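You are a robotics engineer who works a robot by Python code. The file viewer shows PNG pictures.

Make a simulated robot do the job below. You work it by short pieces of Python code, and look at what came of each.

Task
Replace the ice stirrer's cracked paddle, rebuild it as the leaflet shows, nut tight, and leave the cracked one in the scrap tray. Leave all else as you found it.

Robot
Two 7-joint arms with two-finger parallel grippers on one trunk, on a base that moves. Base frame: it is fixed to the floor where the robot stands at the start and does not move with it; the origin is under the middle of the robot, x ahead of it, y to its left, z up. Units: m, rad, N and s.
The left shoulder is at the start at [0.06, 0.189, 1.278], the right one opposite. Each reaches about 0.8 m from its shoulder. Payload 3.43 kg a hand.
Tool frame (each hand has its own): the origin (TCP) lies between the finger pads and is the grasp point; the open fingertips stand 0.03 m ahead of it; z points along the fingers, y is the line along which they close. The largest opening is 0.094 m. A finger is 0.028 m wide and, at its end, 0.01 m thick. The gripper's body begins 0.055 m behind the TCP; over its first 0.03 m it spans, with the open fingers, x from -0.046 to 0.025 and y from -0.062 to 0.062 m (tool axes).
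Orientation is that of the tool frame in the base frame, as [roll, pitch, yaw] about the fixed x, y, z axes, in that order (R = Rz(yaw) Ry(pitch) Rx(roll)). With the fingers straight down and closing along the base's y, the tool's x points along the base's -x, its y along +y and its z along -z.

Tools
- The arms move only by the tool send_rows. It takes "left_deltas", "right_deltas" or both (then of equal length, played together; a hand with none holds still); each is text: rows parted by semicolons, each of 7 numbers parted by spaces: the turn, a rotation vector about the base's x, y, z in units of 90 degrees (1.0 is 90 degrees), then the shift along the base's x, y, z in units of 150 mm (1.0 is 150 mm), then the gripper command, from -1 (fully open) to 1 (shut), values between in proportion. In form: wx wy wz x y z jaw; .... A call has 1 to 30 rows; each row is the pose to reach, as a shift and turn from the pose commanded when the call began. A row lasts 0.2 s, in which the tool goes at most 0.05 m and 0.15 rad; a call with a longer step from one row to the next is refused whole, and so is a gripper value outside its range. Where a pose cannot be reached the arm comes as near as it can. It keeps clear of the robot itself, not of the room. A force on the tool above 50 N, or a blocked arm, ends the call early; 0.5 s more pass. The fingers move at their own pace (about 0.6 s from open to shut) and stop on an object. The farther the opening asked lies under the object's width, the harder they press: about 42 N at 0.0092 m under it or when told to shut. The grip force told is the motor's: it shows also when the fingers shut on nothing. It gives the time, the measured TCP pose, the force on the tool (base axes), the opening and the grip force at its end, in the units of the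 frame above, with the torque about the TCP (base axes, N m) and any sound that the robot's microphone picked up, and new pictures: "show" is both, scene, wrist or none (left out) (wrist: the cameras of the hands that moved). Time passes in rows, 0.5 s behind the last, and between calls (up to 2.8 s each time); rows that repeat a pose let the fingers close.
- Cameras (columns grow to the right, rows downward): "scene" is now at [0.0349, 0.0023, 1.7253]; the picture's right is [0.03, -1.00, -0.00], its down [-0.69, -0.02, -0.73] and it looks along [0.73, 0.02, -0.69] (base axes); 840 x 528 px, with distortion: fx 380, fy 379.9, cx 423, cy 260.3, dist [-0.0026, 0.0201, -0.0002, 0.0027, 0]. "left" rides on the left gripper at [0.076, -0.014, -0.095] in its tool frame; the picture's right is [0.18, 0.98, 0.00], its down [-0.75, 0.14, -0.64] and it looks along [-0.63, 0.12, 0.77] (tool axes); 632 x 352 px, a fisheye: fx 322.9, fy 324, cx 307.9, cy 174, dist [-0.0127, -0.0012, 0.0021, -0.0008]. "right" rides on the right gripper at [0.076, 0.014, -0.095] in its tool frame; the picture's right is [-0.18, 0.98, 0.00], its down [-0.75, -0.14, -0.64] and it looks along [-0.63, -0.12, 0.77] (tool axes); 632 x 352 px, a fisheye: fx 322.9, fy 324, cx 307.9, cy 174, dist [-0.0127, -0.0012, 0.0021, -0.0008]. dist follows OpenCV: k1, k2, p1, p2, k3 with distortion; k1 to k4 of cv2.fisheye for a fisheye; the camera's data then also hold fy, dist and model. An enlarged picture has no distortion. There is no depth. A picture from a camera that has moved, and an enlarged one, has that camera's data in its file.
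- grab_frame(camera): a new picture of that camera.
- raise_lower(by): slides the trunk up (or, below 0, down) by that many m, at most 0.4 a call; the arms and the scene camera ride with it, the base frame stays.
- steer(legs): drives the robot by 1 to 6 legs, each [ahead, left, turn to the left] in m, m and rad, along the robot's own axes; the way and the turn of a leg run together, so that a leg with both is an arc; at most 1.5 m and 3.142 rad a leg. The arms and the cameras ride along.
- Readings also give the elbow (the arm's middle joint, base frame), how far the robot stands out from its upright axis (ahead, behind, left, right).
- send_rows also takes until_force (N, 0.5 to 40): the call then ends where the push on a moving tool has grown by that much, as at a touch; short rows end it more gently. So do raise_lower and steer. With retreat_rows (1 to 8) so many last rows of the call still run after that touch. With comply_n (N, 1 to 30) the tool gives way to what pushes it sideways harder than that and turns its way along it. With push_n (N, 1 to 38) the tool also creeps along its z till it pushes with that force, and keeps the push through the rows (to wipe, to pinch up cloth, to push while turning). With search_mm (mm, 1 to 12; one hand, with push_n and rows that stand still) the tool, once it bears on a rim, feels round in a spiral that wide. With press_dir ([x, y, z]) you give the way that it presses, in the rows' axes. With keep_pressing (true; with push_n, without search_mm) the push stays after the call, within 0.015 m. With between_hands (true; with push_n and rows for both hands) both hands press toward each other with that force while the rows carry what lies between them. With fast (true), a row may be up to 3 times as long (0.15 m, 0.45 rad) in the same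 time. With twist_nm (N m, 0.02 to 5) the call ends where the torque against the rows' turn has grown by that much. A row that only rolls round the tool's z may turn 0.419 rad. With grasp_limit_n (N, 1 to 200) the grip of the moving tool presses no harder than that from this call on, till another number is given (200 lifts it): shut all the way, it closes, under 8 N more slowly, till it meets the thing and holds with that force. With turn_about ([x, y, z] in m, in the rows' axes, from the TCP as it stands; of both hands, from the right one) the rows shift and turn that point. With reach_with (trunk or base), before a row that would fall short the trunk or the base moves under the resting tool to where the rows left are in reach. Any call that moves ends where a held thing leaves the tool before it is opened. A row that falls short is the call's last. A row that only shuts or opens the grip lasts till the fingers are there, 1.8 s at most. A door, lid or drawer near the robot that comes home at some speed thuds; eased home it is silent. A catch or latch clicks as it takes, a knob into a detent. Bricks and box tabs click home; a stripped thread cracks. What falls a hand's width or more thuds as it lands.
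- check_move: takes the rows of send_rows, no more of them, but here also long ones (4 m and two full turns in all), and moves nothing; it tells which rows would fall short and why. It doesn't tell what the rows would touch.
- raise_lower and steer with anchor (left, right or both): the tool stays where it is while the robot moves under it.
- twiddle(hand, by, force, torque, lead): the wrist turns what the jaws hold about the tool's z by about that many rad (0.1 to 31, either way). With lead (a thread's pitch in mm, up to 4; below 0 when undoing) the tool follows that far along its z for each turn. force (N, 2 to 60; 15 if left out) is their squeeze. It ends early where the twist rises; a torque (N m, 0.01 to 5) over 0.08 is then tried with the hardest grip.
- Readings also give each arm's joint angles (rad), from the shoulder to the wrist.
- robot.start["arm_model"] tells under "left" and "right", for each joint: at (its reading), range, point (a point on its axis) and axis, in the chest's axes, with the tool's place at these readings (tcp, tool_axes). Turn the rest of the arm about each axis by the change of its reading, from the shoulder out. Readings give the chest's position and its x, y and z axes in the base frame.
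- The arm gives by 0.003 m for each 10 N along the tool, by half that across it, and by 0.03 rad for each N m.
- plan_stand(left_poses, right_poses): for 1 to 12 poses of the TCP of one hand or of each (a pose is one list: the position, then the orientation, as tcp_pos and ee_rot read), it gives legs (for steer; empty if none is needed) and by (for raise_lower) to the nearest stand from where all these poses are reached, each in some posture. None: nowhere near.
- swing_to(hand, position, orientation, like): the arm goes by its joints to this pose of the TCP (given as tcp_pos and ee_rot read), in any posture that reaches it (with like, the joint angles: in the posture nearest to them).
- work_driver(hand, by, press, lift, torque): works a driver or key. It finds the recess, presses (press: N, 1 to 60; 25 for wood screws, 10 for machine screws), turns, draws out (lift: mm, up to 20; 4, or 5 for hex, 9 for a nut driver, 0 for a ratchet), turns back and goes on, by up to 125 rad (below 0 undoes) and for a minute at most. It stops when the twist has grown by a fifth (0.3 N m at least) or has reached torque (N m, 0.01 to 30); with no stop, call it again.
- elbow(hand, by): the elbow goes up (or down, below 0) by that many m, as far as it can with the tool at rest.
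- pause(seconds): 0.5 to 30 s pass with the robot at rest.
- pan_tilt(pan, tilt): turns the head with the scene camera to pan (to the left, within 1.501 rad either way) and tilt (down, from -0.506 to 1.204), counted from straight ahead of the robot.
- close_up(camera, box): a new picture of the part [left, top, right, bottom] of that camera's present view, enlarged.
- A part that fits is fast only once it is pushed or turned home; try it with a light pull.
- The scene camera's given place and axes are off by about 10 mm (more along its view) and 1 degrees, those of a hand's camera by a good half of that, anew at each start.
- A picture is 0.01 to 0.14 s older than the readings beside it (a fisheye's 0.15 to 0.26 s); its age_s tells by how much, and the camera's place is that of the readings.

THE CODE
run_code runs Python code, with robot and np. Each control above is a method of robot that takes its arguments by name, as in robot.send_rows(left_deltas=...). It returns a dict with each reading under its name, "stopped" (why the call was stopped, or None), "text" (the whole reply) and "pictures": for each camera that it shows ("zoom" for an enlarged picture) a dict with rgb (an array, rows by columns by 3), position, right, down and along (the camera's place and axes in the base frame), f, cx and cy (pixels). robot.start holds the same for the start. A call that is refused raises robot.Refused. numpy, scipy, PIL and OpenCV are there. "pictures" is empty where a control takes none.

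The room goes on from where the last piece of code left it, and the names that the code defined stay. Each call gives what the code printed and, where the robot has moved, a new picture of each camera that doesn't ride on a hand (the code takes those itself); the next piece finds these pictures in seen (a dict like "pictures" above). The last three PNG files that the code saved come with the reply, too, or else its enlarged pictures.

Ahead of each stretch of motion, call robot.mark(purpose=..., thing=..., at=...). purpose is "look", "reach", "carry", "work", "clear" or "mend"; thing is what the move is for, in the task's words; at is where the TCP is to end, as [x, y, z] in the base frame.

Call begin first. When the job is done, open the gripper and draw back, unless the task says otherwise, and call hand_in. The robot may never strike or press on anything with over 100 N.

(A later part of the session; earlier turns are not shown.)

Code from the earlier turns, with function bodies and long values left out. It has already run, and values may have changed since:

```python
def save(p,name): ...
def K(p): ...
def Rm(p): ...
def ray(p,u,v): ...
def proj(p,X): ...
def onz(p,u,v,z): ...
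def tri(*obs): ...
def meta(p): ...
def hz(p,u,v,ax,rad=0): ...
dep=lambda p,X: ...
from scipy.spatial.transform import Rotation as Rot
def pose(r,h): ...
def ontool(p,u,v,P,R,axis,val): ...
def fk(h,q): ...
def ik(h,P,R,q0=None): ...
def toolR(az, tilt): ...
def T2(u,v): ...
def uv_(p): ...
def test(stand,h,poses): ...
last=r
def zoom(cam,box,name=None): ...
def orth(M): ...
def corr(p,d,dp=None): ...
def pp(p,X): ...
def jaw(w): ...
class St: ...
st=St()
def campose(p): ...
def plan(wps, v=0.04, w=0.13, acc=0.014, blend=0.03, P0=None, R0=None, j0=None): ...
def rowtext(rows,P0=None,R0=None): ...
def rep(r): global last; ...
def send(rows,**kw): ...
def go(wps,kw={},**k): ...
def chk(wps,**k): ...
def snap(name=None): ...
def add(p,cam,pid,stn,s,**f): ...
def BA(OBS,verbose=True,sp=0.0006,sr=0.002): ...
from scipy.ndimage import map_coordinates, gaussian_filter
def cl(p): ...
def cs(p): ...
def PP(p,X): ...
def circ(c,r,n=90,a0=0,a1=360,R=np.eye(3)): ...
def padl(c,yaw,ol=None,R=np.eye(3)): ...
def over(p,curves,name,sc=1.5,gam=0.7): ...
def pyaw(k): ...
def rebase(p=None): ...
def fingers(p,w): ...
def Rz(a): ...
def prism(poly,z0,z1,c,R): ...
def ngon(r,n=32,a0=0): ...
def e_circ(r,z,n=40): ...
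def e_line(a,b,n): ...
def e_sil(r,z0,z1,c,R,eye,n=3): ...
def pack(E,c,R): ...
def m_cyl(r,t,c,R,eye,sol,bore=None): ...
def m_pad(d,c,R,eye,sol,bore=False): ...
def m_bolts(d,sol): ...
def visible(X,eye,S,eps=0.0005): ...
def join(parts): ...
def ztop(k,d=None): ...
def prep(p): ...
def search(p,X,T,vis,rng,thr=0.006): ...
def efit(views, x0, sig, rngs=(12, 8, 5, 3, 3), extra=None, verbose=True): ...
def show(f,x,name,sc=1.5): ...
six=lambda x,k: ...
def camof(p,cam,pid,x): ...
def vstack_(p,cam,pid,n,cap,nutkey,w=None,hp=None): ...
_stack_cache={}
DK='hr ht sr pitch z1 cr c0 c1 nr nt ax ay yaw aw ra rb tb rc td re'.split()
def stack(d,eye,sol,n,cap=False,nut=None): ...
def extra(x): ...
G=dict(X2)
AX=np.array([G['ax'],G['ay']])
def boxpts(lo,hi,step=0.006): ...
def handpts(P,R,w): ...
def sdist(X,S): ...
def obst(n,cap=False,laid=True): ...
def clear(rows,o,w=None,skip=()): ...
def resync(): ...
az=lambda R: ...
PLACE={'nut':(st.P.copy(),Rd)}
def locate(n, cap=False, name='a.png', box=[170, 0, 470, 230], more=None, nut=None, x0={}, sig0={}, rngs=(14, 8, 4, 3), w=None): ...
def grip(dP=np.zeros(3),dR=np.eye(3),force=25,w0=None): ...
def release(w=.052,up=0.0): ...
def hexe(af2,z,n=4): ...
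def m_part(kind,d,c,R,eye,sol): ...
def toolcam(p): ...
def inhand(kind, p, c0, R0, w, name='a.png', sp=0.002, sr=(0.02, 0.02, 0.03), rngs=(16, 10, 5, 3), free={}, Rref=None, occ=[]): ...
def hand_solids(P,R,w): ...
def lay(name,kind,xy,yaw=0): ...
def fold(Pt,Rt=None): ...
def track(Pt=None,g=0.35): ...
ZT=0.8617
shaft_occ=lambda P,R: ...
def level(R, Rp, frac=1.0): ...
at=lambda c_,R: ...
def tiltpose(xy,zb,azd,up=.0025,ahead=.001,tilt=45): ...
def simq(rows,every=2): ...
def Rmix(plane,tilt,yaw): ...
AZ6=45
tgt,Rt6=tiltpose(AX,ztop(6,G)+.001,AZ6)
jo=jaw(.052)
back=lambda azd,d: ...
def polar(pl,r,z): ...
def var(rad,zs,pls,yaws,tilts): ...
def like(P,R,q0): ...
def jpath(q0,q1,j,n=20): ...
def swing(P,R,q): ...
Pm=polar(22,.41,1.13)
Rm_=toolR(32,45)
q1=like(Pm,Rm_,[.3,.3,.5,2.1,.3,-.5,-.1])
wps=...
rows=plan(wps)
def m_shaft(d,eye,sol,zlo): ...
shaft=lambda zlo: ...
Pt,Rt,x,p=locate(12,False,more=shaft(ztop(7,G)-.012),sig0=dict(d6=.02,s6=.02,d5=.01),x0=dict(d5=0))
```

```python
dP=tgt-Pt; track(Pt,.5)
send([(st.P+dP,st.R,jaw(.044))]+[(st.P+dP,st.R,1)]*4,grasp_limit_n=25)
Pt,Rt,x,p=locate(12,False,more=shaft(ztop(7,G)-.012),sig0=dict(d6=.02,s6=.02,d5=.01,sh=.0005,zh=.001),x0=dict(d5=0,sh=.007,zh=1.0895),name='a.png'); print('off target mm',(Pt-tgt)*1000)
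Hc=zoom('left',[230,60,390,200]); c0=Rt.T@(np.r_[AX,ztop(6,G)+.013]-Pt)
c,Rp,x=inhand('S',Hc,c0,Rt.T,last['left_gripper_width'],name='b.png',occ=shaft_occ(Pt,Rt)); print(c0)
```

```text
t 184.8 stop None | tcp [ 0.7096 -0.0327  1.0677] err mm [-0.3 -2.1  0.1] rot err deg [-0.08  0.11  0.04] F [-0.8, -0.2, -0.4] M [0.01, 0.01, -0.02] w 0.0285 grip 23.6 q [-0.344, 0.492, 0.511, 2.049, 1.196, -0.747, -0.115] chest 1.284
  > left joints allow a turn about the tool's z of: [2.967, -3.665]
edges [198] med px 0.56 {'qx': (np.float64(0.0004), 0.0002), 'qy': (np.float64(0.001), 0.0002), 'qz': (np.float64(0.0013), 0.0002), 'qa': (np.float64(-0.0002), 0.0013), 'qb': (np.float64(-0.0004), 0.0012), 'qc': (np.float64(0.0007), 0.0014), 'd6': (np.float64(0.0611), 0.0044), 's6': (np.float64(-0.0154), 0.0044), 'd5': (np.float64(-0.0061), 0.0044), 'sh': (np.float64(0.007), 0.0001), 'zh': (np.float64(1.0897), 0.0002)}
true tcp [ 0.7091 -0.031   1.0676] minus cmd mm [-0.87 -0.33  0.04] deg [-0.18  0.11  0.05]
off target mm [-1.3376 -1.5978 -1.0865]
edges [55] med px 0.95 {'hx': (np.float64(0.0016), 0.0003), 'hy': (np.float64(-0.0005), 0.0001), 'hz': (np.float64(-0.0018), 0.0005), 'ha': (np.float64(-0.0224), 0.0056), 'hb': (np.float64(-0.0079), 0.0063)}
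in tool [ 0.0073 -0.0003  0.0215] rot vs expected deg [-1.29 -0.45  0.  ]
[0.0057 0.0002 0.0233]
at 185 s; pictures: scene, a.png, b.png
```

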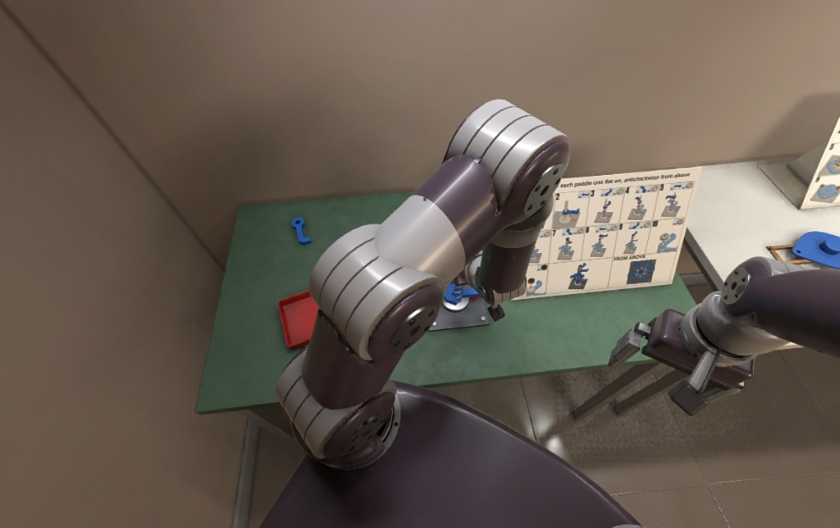

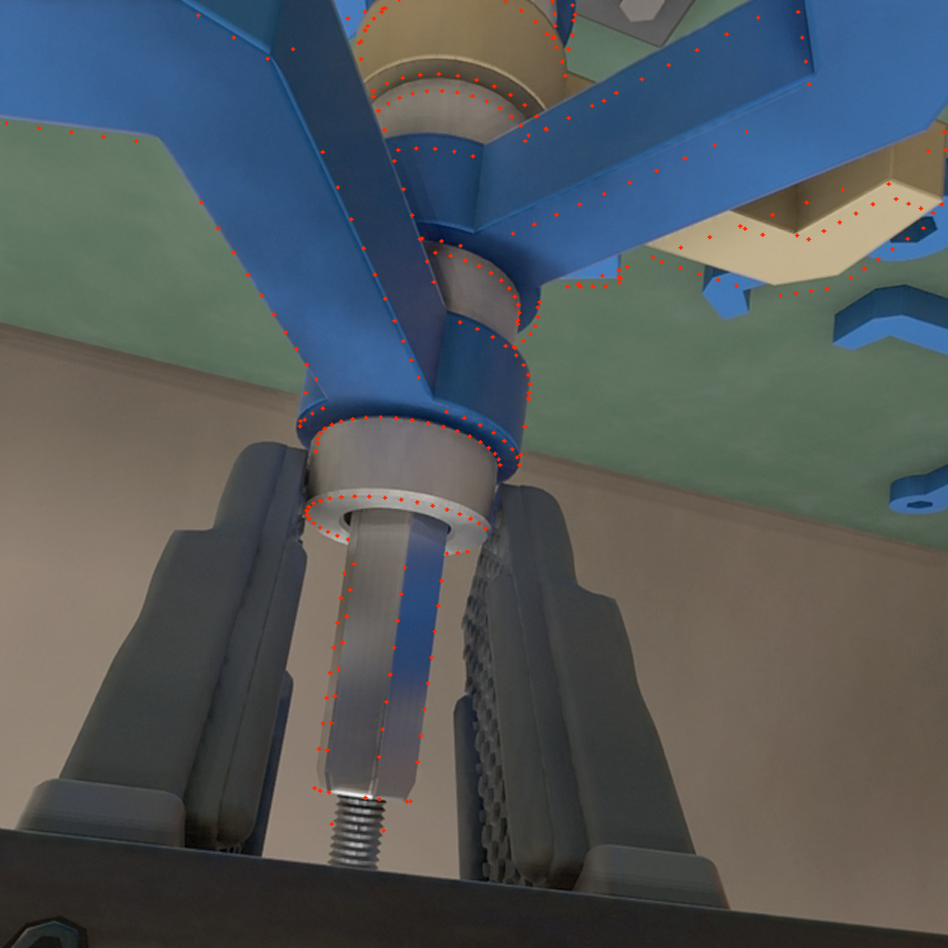

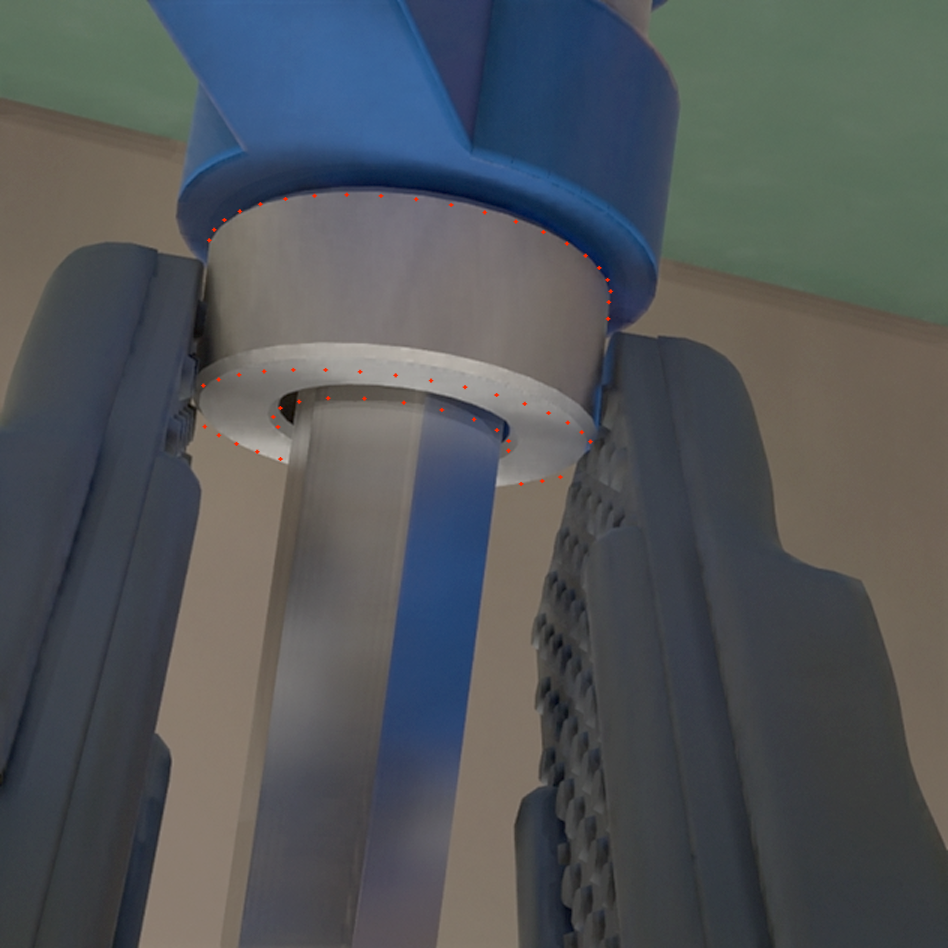

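```python
S6pic=Hc; S6hold=(st.P.copy(),st.R.copy())
s6=T2(.315,.295); Pp,Rp_=tiltpose(s6,ZT,AZ6,up=.0025); print(Pp)
wps=[(st.P+[0,0,.06],st.R,1,0.02),(st.P+[0,0,.115],st.R,1,0.03),([*T2(.12,.13),1.17],st.R,1),([*Pp[:2],1.02],st.R,1),(Pp+[0,0,.012],st.R,1),(Pp,st.R,1,0.005)]
rows=plan(wps); clear(rows,obst(11,False),w=.03); chk(wps)
```

```text
[0.7867 0.3954 0.8953]
clear mm: {'finger-stack': (12, 0), 'finger-shaft': (6, 3), 'finger-table': (2, 24), 'body-shaft': (19, 0), 'cam-P7': (19, 24)}
25 rows: every row is in reach
at 185 s; pictures: scene
```

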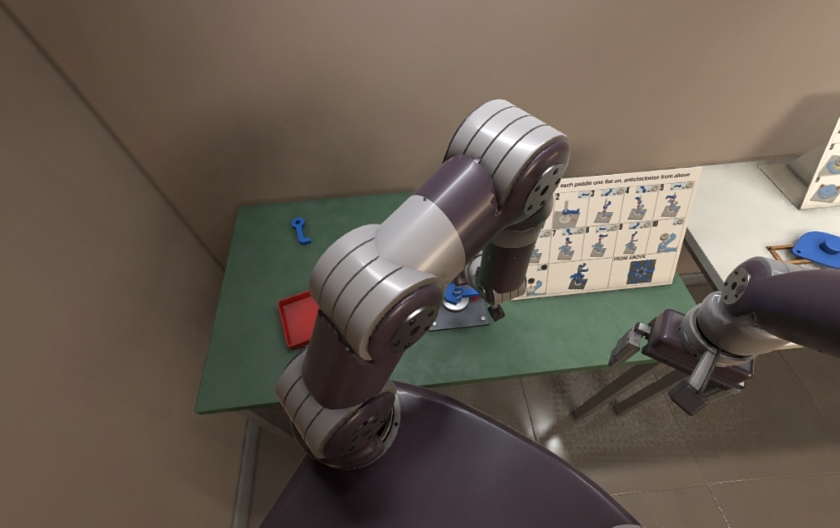

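```python
robot.mark(purpose='carry',thing='second spacer',at=list(Pp)); send(rows); print(track(g=0)-st.P)
Hd=zoom('left',[230,60,390,200],'a.png'); snap('b.png');
```

```text
t 190.7 stop None | tcp [0.7851 0.395  0.893 ] err mm [-1.6 -0.4 -2.3] rot err deg [-0.08  0.11  0.04] F [-0.1, 0.5, 1.5] M [0.01, 0.02, 0.01] w 0.0284 grip 23.1 q [0.749, 1.4, 0.326, 0.862, 0.063, -0.23, -0.047] chest 1.2836
  > left joints allow a turn about the tool's z of: [2.967, -5.76]
[-0.002  -0.0013 -0.0021]
cam-implied tcp [0.7843 0.3931 0.8934] vs cmd mm [-2.4 -2.3 -1.9] [-0.09  0.19  0.01]
at 191 s; pictures: scene, a.png, b.png
```

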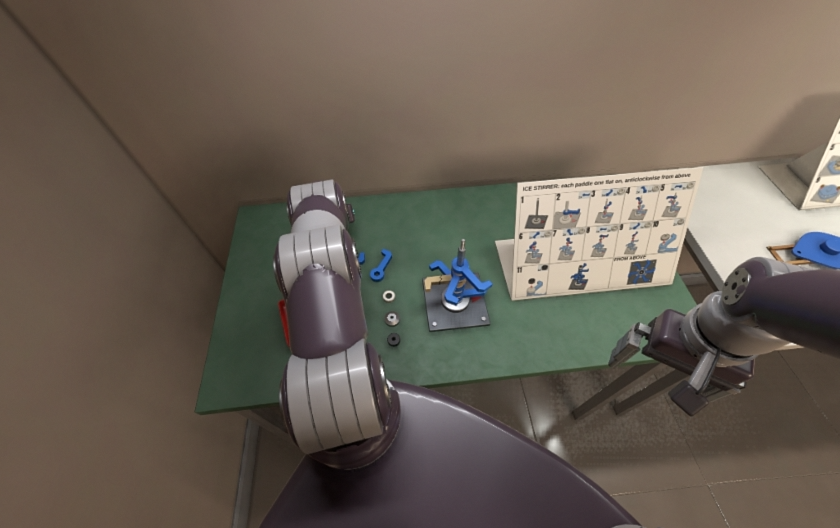

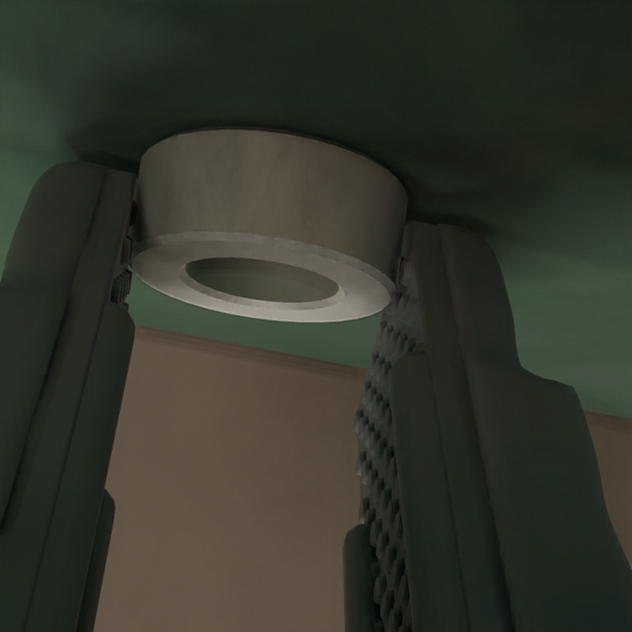

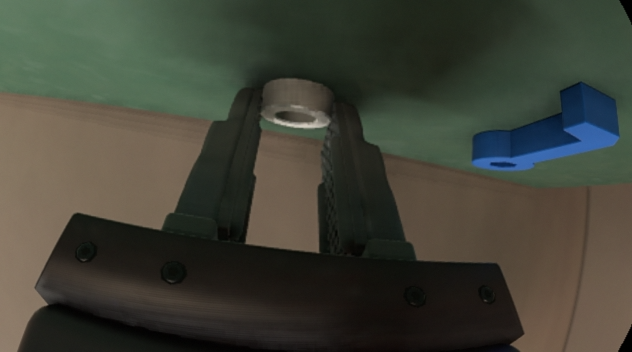

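```python
S6table=Hd
robot.mark(purpose='clear',thing='second spacer',at=list(st.P)); release(.05,up=.0005); PLACE['S6']=(st.P.copy(),st.R.copy()); track(g=.25)
S6free=zoom('left',[230,60,390,200]); SP2=zoom('left',[450,60,632,190],'b.png'); lay('S6','S',s6)
AZP6=52; tgt,Rt6=tiltpose(AX,ztop(6,G)-.014+.0007,AZP6,up=.003); jo=jaw(.054)
wps=[(st.P+[0,0,.05],st.R,jaw(.05)),([*T2(.17,.19),1.08],st.R,jo),([.675,.035,1.17],toolR(46,45),jo),(tgt+back(AZP6,.04)+[0,0,.115],Rt6,jo),(tgt+back(AZP6,.012)+[0,0,.03],Rt6,jo),(tgt,Rt6,jo,.015)]
rows=plan(wps); clear(rows,obst(11,False)); chk(wps)
```

```text
t 192.1 stop None | tcp [0.7856 0.3941 0.893 ] err mm [-1.1 -1.3 -2.8] rot err deg [-0.04 -0.17 -0.13] F [-0.7, -0.7, 0.4] M [0.0, 0.0, 0.02] w 0.0498 grip 0.0 q [0.75, 1.4, 0.328, 0.862, 0.049, -0.236, -0.033] chest 1.2836
  > left joints allow a turn about the tool's z of: [2.967, -5.76]
clear mm: {'finger-stack': (9, 20), 'finger-shaft': (18, 19), 'finger-S6': (10, 0), 'finger-table': (12, 0), 'body-shaft': (9, 21)}
22 rows: every row is in reach
at 192 s; pictures: scene, b.png
```

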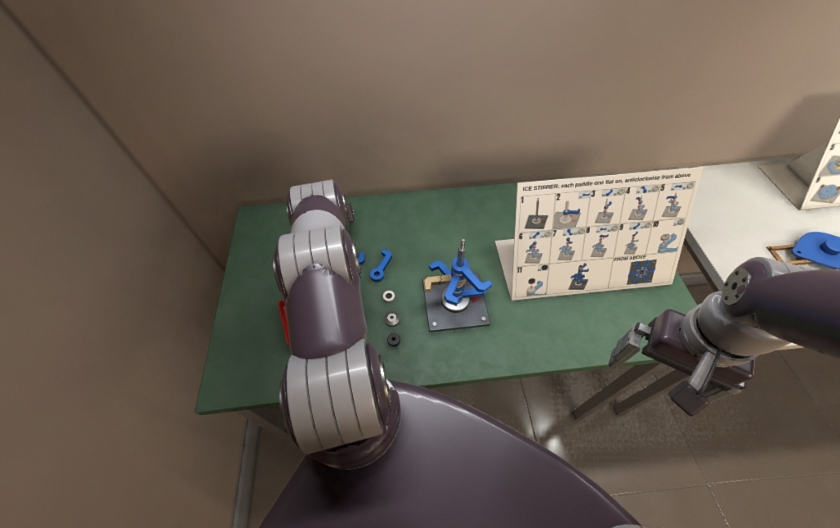

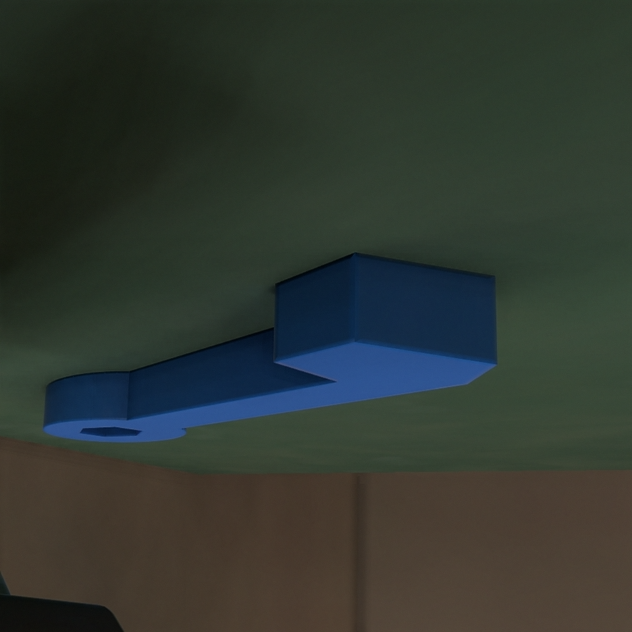

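```python
CH=.0008
def m_spacer(d,c,R,eye,sol):
    r=d['sr']; t=d['pitch']-d['ht']; ch=d.get('sc',CH); b=d['sb']
    E=[e_circ(r-ch,0),e_circ(r,-ch),e_circ(r,-t+ch),e_circ(b+ch,0,24),e_circ(b,-ch,24)]+e_sil(r,-t+ch,-ch,c,R,eye,5)
    S=[]
    if sol:
        S=[prism(ngon(r),-t+ch,-ch,c,R)]
        a=np.arange(17)*2*np.pi/16
        for i in range(16): S.append(prism([((b+ch)*np.cos(a[i]),(b+ch)*np.sin(a[i])),((r-ch)*np.cos(a[i]),(r-ch)*np.sin(a[i])),((r-ch)*np.cos(a[i+1]),(r-ch)*np.sin(a[i+1])),((b+ch)*np.cos(a[i+1]),(b+ch)*np.sin(a[i+1]))],-t,0,c,R))
    return (*pack(E,c,R),S)
_mp=m_part
def m_part(kind,d,c,R,eye,sol): return m_spacer(d,c,R,eye,sol) if kind=='S' else _mp(kind,d,c,R,eye,sol)
def stack(d,eye,sol,n,cap=False,nut=None):
    key=(tuple(d[k] for k in DK),tuple(d.get(f'{a}{k}',0) for k in range(1,9) for a in 'sd'),n,cap,nut,tuple(np.round(eye,2)),sol)
    if key in _stack_cache: return _stack_cache[key]
    out=[]; I=np.eye(3); lift=0
    for i in range(n):
        k=i//2+1; dr=d.get(f'd{k}',0); R=Rz(d['yaw']-np.pi/2+(k-1)*np.pi/3+d.get(f's{k}',0))@Rot.from_rotvec([0,dr,0]).as_matrix()
        if i%2==0:
            lift+=.0142*np.sqrt(dr*dr+1e-4)-.000142; out.append(m_pad(d,np.array([d['ax'],d['ay'],ztop(k,d)+lift]),R,eye,sol))
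        else:
            c=np.array([d['ax'],d['ay'],ztop(k+1,d)-d['ht']+lift]); r=d['sr']; t=d['pitch']-d['ht']
            out.append((*pack([e_circ(r,-CH),e_circ(r,-t+CH)]+e_sil(r,-t,0,c,R,eye),c,R),[prism(ngon(r),-t+CH,-CH,c,R)] if sol else []))
    if cap: out.append(m_cyl(d['cr'],d['c1']-d['c0'],np.array([d['ax'],d['ay'],ztop(8,d)+d['c1']]),I,eye,sol))
    if nut is not None: out.append(m_cyl(d['nr'],d['nt'],np.array([d['ax'],d['ay'],nut]),I,eye,sol))
    if len(_stack_cache)>300: _stack_cache.clear()
    _stack_cache[key]=[join(out)]; return _stack_cache[key]
_stack_cache.clear(); G.update(sc=CH,sb=.0087,d5=0,sh=.0069,zh=1.0895,zs=1.1184)
robot.mark(purpose='reach',thing='third paddle from the top',at=list(tgt)); send(rows)
Pt,Rt,x,p=locate(11,False,more=shaft(ztop(6,G)),sig0=dict(d6=.01,s6=.02,d5=.005,s5=.01),rngs=(20,14,8,4,3))
c,Rp,x=inhand('S',S6free,np.array([.0057,0,.0233]),toolR(AZ6,45).T,.05,name='b.png',free=dict(sb=.0004,sc=.0003,sr=.0001,pitch=.0003),sr=(.005,.005,0))
```

```text
t 197.5 stop None | tcp [ 0.713  -0.0318  1.0556] err mm [ 1.7 -1.6  0.7] rot err deg [-0.18  0.27  0.16] F [-0.1, 0.6, -0.1] M [0.07, -0.02, 0.03] w 0.0535 grip 0.1 q [-0.36, 0.546, 0.522, 1.953, 1.37, -0.75, -0.168] chest 1.2841
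  > left joints allow a turn about the tool's z of: [2.967, -3.665]
Traceback (most recent call last):
  File "code46", line 31, in <module>
    Pt,Rt,x,p=locate(11,False,more=shaft(ztop(6,G)),sig0=dict(d6=.01,s6=.02,d5=.005,s5=.01),rngs=(20,14,8,4,3))
              ~~~~~~^^^^^^^^^^^^^^^^^^^^^^^^^^^^^^^^^^^^^^^^^^^^^^^^^^^^^^^^^^^^^^^^^^^^^^^^^^^^^^^^^^^^^^^^^^^
  File "code28", line 22, in locate
    x=efit([f],x,sig,rngs=rngs); show(f,x,name)
  File "code21", line 81, in efit
    keys=list(sig); x=dict(x0); sg=np.array([sig[k] for k in keys]); v0=np.array([x0[k] for k in keys],float); v=np.zeros(len(keys))
                                                                                  ~~^^^
KeyError: 's5'
at 198 s; pictures: scene, 154_zoom.png
```

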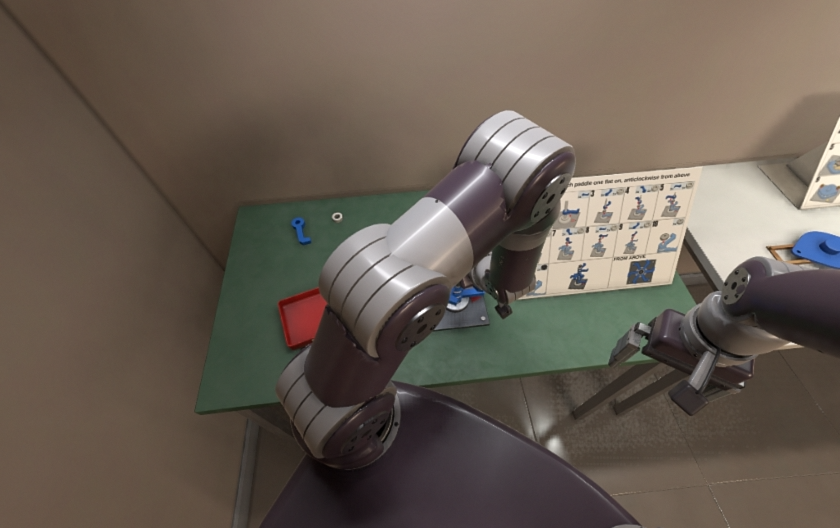

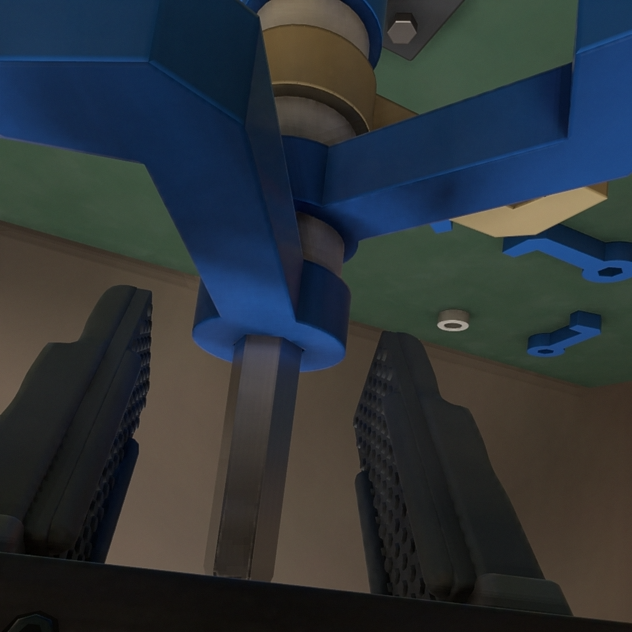

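```python
for k in range(1,9): G.setdefault(f's{k}',0.); G.setdefault(f'd{k}',0.)
Pt,Rt,x,p=locate(11,False,more=shaft(ztop(6,G)),sig0=dict(d6=.01,s6=.02,d5=.005,s5=.01),rngs=(20,14,8,4,3)); print((Pt-tgt)*1000)
c,Rp,x=inhand('S',S6free,np.array([.0057,0,.0233]),toolR(AZ6,45).T,.05,name='b.png',free=dict(sb=.0004,sc=.0003,sr=.0001,pitch=.0003),sr=(.005,.005,0))
```

```text
edges [264] med px 0.49 {'qx': (np.float64(-0.0006), 0.0002), 'qy': (np.float64(0.0012), 0.0002), 'qz': (np.float64(0.0018), 0.0002), 'qa': (np.float64(0.0014), 0.0011), 'qb': (np.float64(0.0001), 0.001), 'qc': (np.float64(-0.0001), 0.0014), 'd6': (np.float64(0.0476), 0.0026), 's6': (np.float64(-0.01), 0.0022), 'd5': (np.float64(0.0006), 0.003), 's5': (np.float64(0.0083), 0.0033)}
true tcp [ 0.7124 -0.0296  1.0569] minus cmd mm [1.06 0.63 2.05] deg [-0.14  0.23 -0.09]
[1.056  0.6295 2.0462]
edges [83] med px 0.85 {'hx': (np.float64(0.0013), 0.0004), 'hy': (np.float64(-0.0003), 0.0001), 'hz': (np.float64(0.0002), 0.0008), 'ha': (np.float64(-0.0004), 0.0039), 'hb': (np.float64(0.0009), 0.004), 'sb': (np.float64(0.0095), 0.0002), 'sc': (np.float64(0.0005), 0.0001), 'sr': (np.float64(0.0148), 0.0001), 'pitch': (np.float64(0.0265), 0.0002)}
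in tool [ 0.007  -0.0003  0.0235] rot vs expected deg [-0.03  0.05  0.  ]
at 198 s; pictures: a.png, b.png
```

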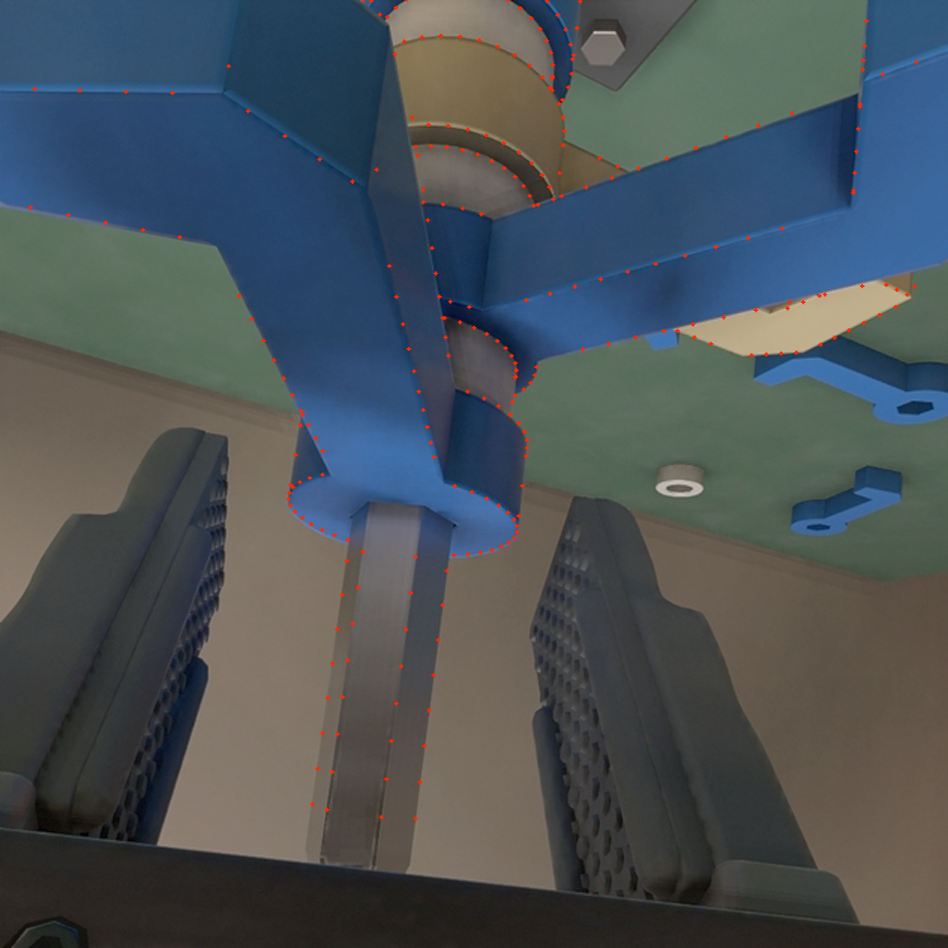

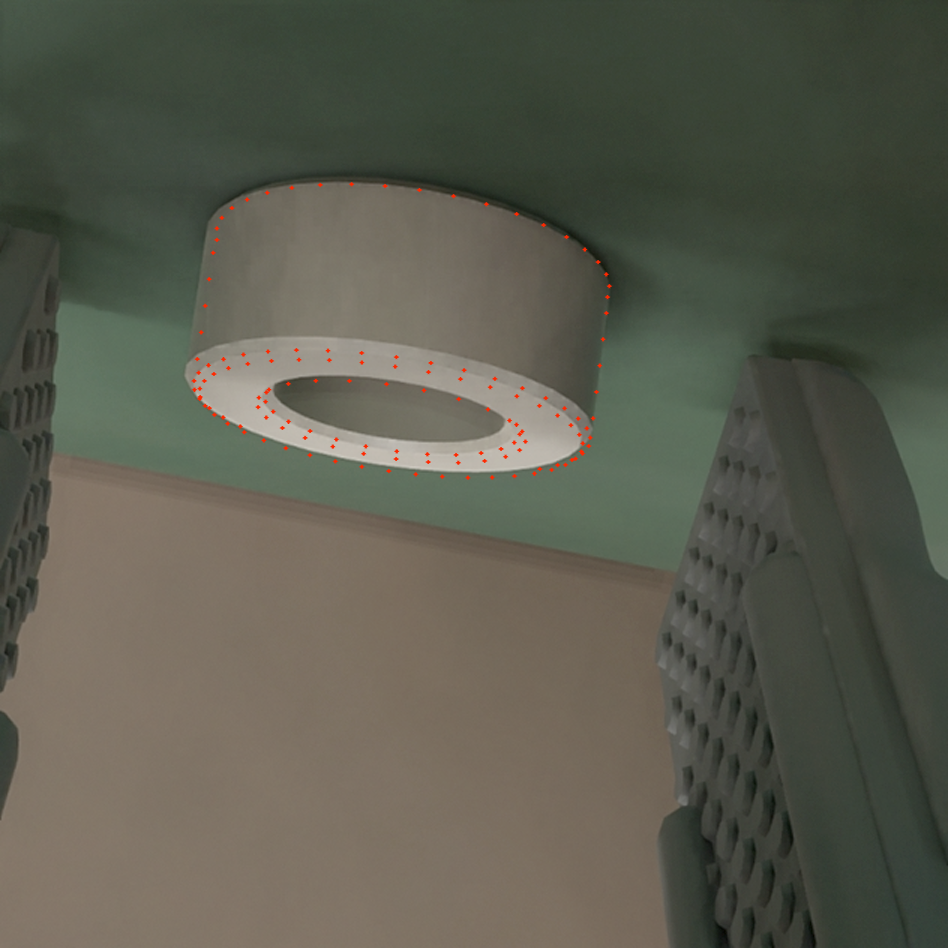

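```python
from scipy.optimize import minimize
_gr={}
def grads(p,s):
    k=(id(p['rgb']),s)
    if k not in _gr:
        if len(_gr)>12: _gr.clear()
        im=(p['rgb']/255.)**0.6; gx=gaussian_filter(im,(0.9,0.9,0),order=(0,1,0)); gy=gaussian_filter(im,(0.9,0.9,0),order=(1,0,0))
        a,b,c=(gx*gx).sum(2),(gx*gy).sum(2),(gy*gy).sum(2); mag=np.sqrt(a+c)+1e-9; wgt=np.tanh(mag/0.015)**2/mag**2
        _gr[k]=(p['rgb'],[gaussian_filter(t*wgt,s) for t in(a,b,c)])
    return _gr[k][1]
def score(p,X,T,s):
    uv=PP(p,X); t=PP(p,X+1e-4*T)-uv; t/=np.linalg.norm(t,axis=1)[:,None]+1e-12; nx,ny=-t[:,1],t[:,0]
    a,b,c=[map_coordinates(g,[uv[:,1],uv[:,0]],order=1,cval=0) for g in grads(p,s)]
    return ((nx*nx-ny*ny)*(a-c)+4*nx*ny*b).sum()
def coarse(p,X,T,S,rad=.003,step=.0005,s=1.5):
    # best shift of the model by a grid search on oriented edge strength
    v=visible(X,p['position'],S); X=X[v];T=T[v]; d=X.mean(0)-p['position']; d/=np.linalg.norm(d); e1=np.cross(d,p['down']); e1/=np.linalg.norm(e1); e2=np.cross(d,e1)
    g=np.arange(-rad,rad+1e-9,step); best=[]
    for k in np.arange(-rad,rad+1e-9,rad/2):
        for a in g:
            for b in g: sh=a*e1+b*e2+k*d; best.append((score(p,X+sh,T,s),tuple(sh)))
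    best.sort(reverse=True); out=[]
    for sc_,sh in best[:4]:
        r=minimize(lambda z:-score(p,X+np.array(sh)+z*1e-3,T,0.7),np.zeros(3),method='Nelder-Mead',options=dict(initial_simplex=np.vstack([np.zeros(3),e1*.2,e2*.2,d*.8]),xatol=.02,fatol=.01)); out.append((-r.fun,tuple(np.array(sh)+r.x*1e-3)))
    out.sort(reverse=True); return np.array(out[0][1])
def inhand2(kind,p,c0,R0,w,occ=[],rad=.003,**kw):
    q=toolcam(p); X,T,S=m_part(kind,G,c0,R0,q['position'],True); sh=coarse(q,X,T,S+hand_solids(np.zeros(3),np.eye(3),w)+occ,rad=rad); print('coarse mm',np.round(sh*1000,2))
    return inhand(kind,p,c0+sh,R0,w,occ=occ,**{**dict(rngs=(6,4,3) if kind=='P' else (3,2.5,2)),**kw})
c,Rp,x=inhand2('S',S6free,np.array([.0057,0,.0233]),toolR(AZ6,45).T,.05,name='b.png',free=dict(sb=.0003,sc=.0002,pitch=.0002),sr=(.01,.01,0))
dP=(tgt-Pt)*.85; track(Pt,.5)
send([(st.P+dP,st.R,jaw(.046))]+[(st.P+dP,st.R,1)]*4,grasp_limit_n=30)
Hc=zoom('left',[190,0,430,200]); Rp0=Rt6.T@Rz(pyaw(6)-.01)@Rot.from_rotvec([0,.047,0]).as_matrix(); c0=Rt6.T@(np.r_[AX,ztop(6,G)+.0007]-tgt)
c,Rp,x=inhand2('P',Hc,c0,Rp0,last['left_gripper_width'],name='a.png',occ=shaft_occ(tgt,Rt6)); print(c0)
```

```text
coarse mm [ 3.01 -0.83 -2.  ]
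edges [129] med px 0.11 {'hx': (np.float64(-0.0001), 0.0001), 'hy': (np.float64(0.0), 0.0), 'hz': (np.float64(0.0002), 0.0003), 'ha': (np.float64(0.0014), 0.0023), 'hb': (np.float64(-0.0002), 0.0022), 'sb': (np.float64(0.0085), 0.0001), 'sc': (np.float64(0.0007), 0.0), 'pitch': (np.float64(0.0259), 0.0001)}
in tool [ 0.0086 -0.0008  0.0215] rot vs expected deg [ 0.08 -0.01  0.  ]
t 199.2 stop None | tcp [ 0.7111 -0.0319  1.0534] err mm [ 0.1 -1.5 -0.8] rot err deg [0.02 0.06 0.07] F [0.0, -0.3, -0.6] M [0.02, 0.03, -0.02] w 0.0344 grip 27.7 q [-0.363, 0.55, 0.529, 1.951, 1.365, -0.757, -0.155] chest 1.2841
  > left joints allow a turn about the tool's z of: [2.967, -3.665]
coarse mm [-0.32 -0.47 -0.45]
edges [83] med px 0.51 {'hx': (np.float64(0.0002), 0.0002), 'hy': (np.float64(0.0003), 0.0001), 'hz': (np.float64(-0.0005), 0.0004), 'ha': (np.float64(0.0127), 0.0041), 'hb': (np.float64(0.0005), 0.0027), 'hc': (np.float64(0.0078), 0.0024)}
in tool [ 0.0068 -0.0002  0.0205] rot vs expected deg [0.73 0.03 0.45]
[0.0069 0.     0.0215]
at 199 s; pictures: scene, b.png, a.png
```

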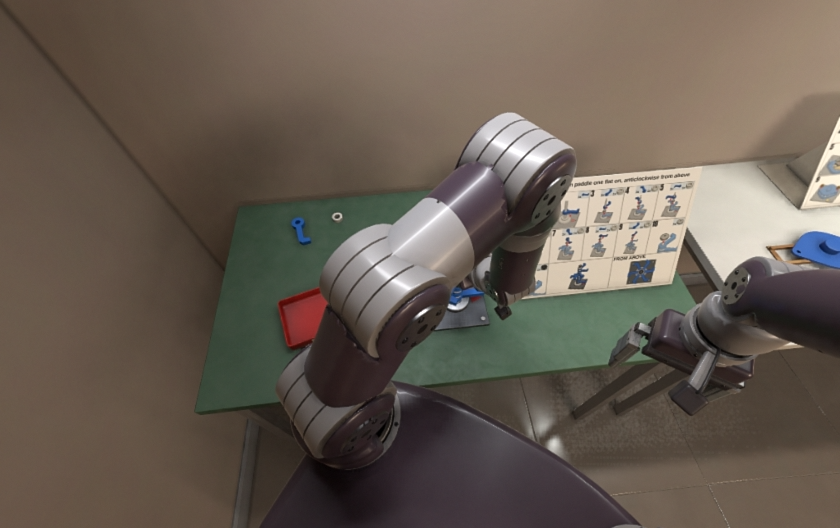

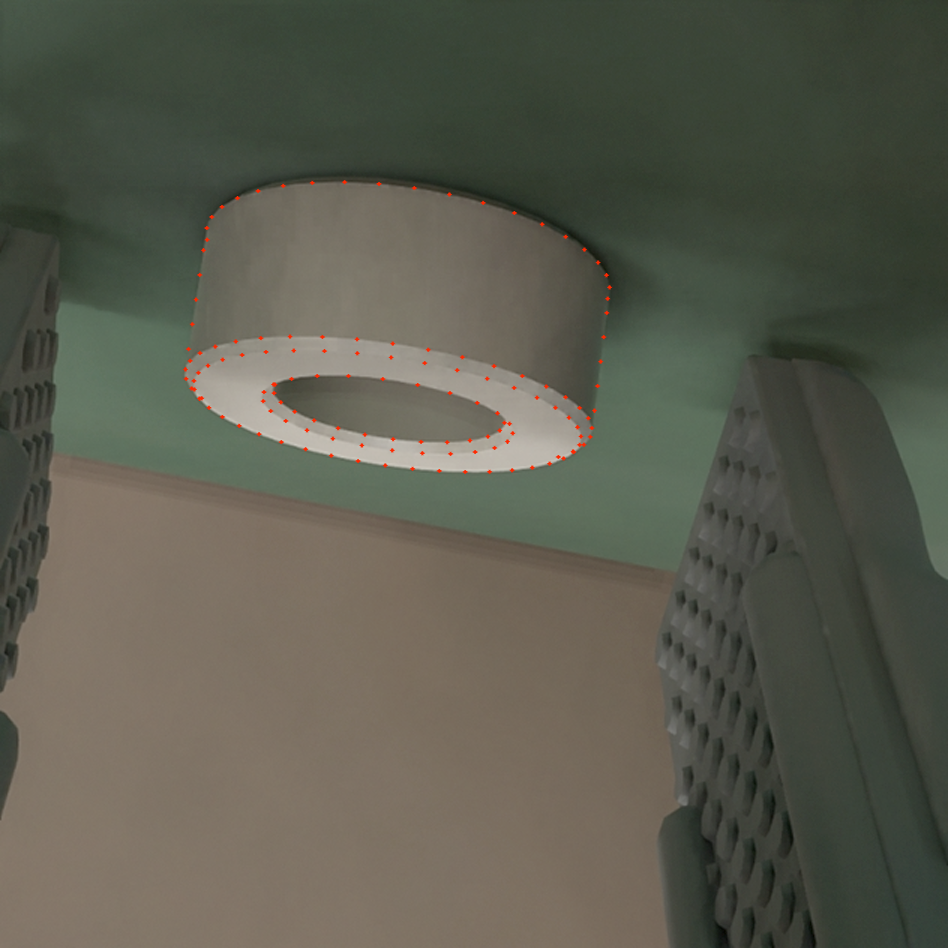

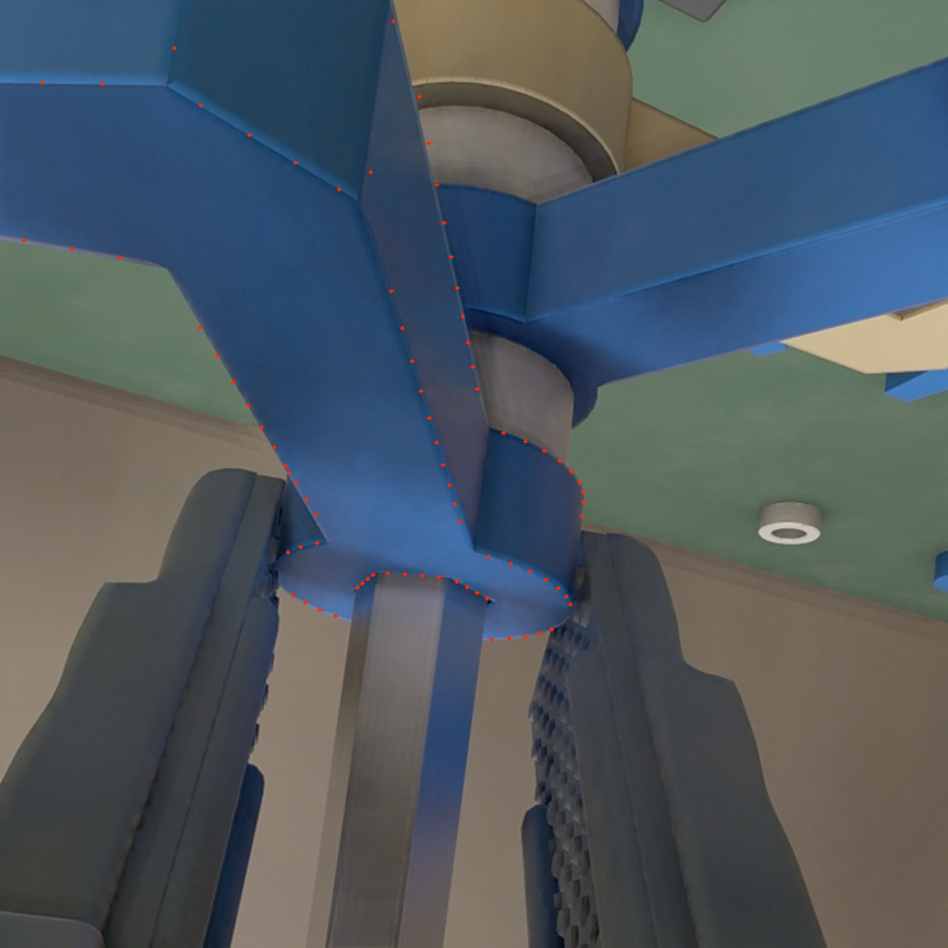

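```python
G.update(sb=.0085,sc=.0007); CAL=[('P',6,Hc,tgt.copy(),Rt6.copy(),last['left_gripper_width'])]
def carry_off(name,kind,c,Rp,xy,thing,n,frac=1.,Rend=None,via=None,run=True):
    t=.014 if kind=='P' else .012
    Rl=level(st.R,Rp,frac); ch=c-Rp[:,2]*t/2; cw=st.P+st.R@ch; cb=c-Rp[:,2]*t; Re=level(st.R,Rp) if Rend is None else Rend@level(st.R,Rp)
    Pp=np.r_[xy,ZT+.0008]-Re@cb; low=handpts(Pp,Re,.035)['finger'][:,2].min()-ZT; print('lowest finger',low); Pp[2]+=max(0,.001-low)
    at=lambda z,R:np.r_[cw[:2],z]-R@ch
    wps=[(at(cw[2]+.012,Rl),Rl,1,0.01),(at(1.095,Rl),Rl,1,0.02),(at(1.155,Rl),Rl,1,0.03)]+(via or [([*T2(.12,.12),1.165],Re,1)])+[([*Pp[:2],1.02],Re,1),(Pp+[0,0,.012],Re,1),(Pp,Re,1,0.005)]
    rows=plan(wps); clear(rows,obst(n,False),w=last['left_gripper_width']); chk(wps)
    return rows,Pp,Re
p6=T2(.335,.205); rows,Pp,Re=carry_off('P6','P',c,Rp,p6,'',10); Y6=np.arctan2(*(Re@Rp[:,0])[1::-1]); print(np.degrees(Y6))
```

```text
lowest finger 0.0029499526636057594
clear mm: {'finger-stack': (10, 0), 'finger-shaft': (9, 0), 'finger-table': (3, 24), 'body-shaft': (11, 0), 'cam-P8': (24, 24)}
25 rows: every row is in reach
-113.45629432423979
at 199 s; pictures: scene
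```

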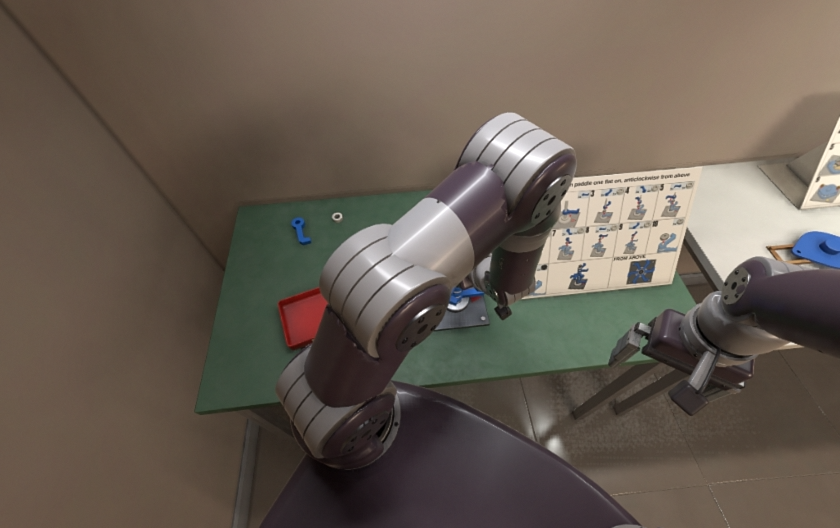

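```python
robot.mark(purpose='carry',thing='third paddle from the top',at=list(Pp)); send(rows); print(track(g=0)-st.P)
Hd=zoom('left',[190,0,430,200]); c2,Rp2,x=inhand2('P',Hd,c,Rp,last['left_gripper_width'],name='a.png'); Zh=zoom('scene',[425,215,500,310],'b.png')
```

```text
t 205.2 stop None | tcp [0.8599 0.3351 0.8949] err mm [ 1.6 -0.6 -1.4] rot err deg [ 0.04  0.16 -0.16] F [-0.3, 0.4, -0.6] M [-0.01, -0.05, -0.02] w 0.0344 grip 27.6 q [0.534, 1.639, -0.059, 0.885, 1.464, -0.239, -1.196] chest 1.2827
  > left joints allow a turn about the tool's z of: [1.745, -5.061]
[ 0.0008  0.0002 -0.0016]
coarse mm [ 0.54  0.01 -1.  ]
edges [103] med px 0.4 {'hx': (np.float64(0.0001), 0.0002), 'hy': (np.float64(-0.0001), 0.0001), 'hz': (np.float64(-0.0001), 0.0003), 'ha': (np.float64(0.0061), 0.0046), 'hb': (np.float64(0.0022), 0.0024), 'hc': (np.float64(-0.0008), 0.002)}
in tool [ 0.0074 -0.0003  0.0194] rot vs expected deg [ 0.35  0.12 -0.05]
at 205 s; pictures: scene, a.png, b.png
```

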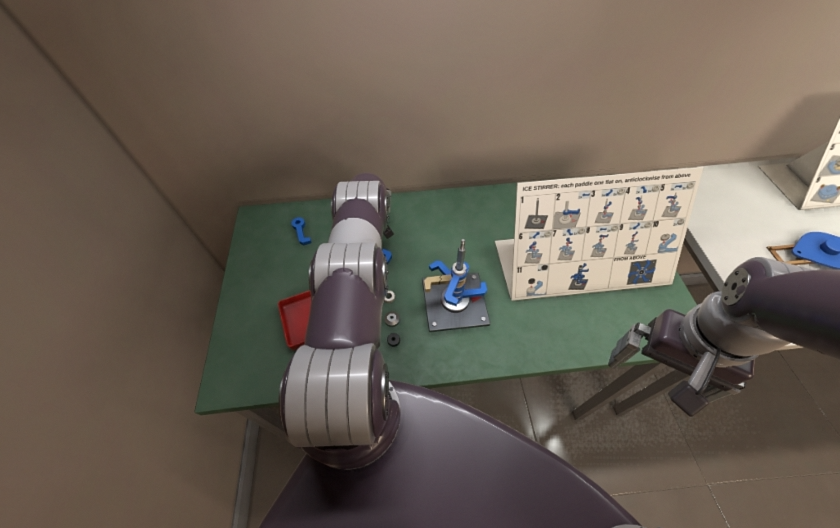

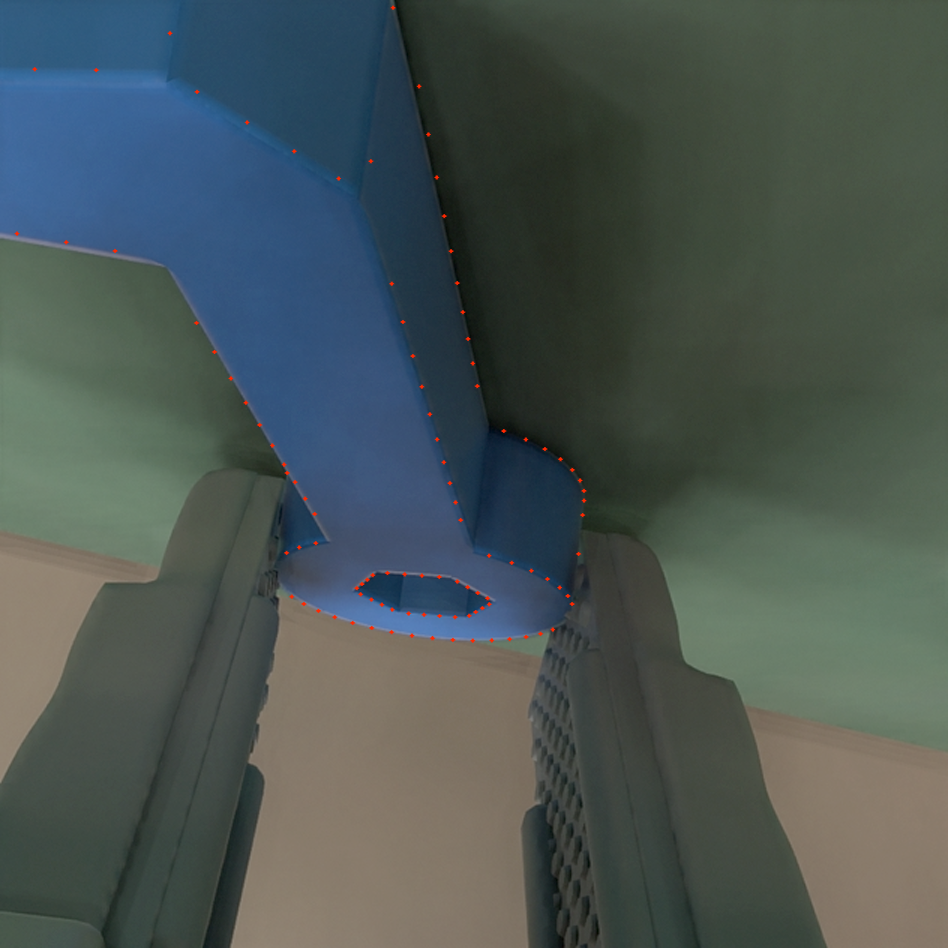

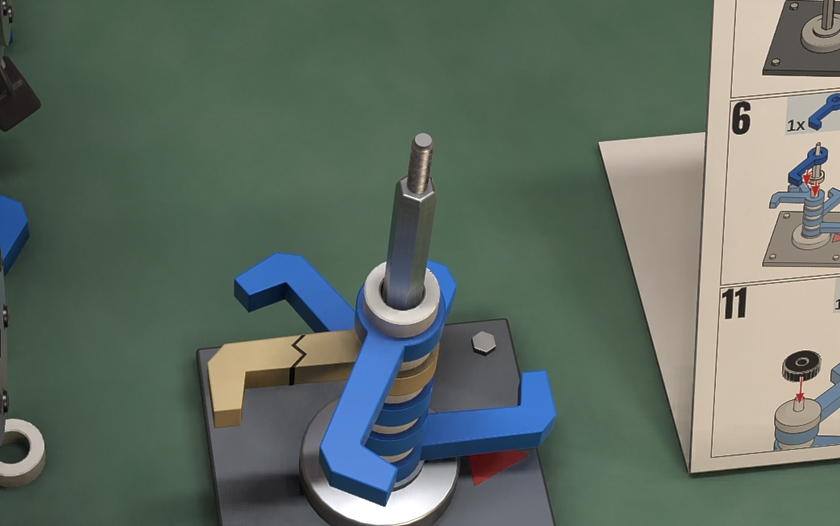

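```python
robot.mark(purpose='clear',thing='third paddle from the top',at=list(st.P)); release(.054,up=-.0005); PLACE['P6']=(st.P.copy(),st.R.copy()); track(g=.25); lay('P6','P',p6,Y6)
AZ5=8; tgt,Rt5=tiltpose(AX,ztop(5,G)+.0007,AZ5,up=.0025,ahead=.002,tilt=46); jo=jaw(.05)
wps=[(st.P+[0,0,.05],st.R,jaw(.054)),([*T2(.17,.17),1.08],toolR(36,45),jo),([.675,.05,1.165],toolR(16,46),jo),(tgt+back(AZ5,.045)+[0,0,.115],Rt5,jo),(tgt+back(AZ5,.015)+[0,0,.03],Rt5,jo),(tgt,Rt5,jo,.015)]
rows=plan(wps); clear(rows,obst(10,False)); chk(wps)
```

```text
t 206.4 stop None | tcp [0.8581 0.3353 0.8957] err mm [-0.2 -0.4 -0.1] rot err deg [-0.12  0.24 -0.15] F [0.0, 0.6, -0.6] M [-0.01, 0.0, -0.01] w 0.0532 grip 0.0 q [0.534, 1.632, -0.058, 0.892, 1.463, -0.239, -1.192] chest 1.2827
  > left joints allow a turn about the tool's z of: [1.745, -5.061]
clear mm: {'finger-stack': (7, 20), 'finger-shaft': (16, 18), 'finger-P6': (9, 0), 'finger-table': (12, 0), 'body-shaft': (10, 20)}
21 rows: every row is in reach
at 206 s; pictures: scene
```

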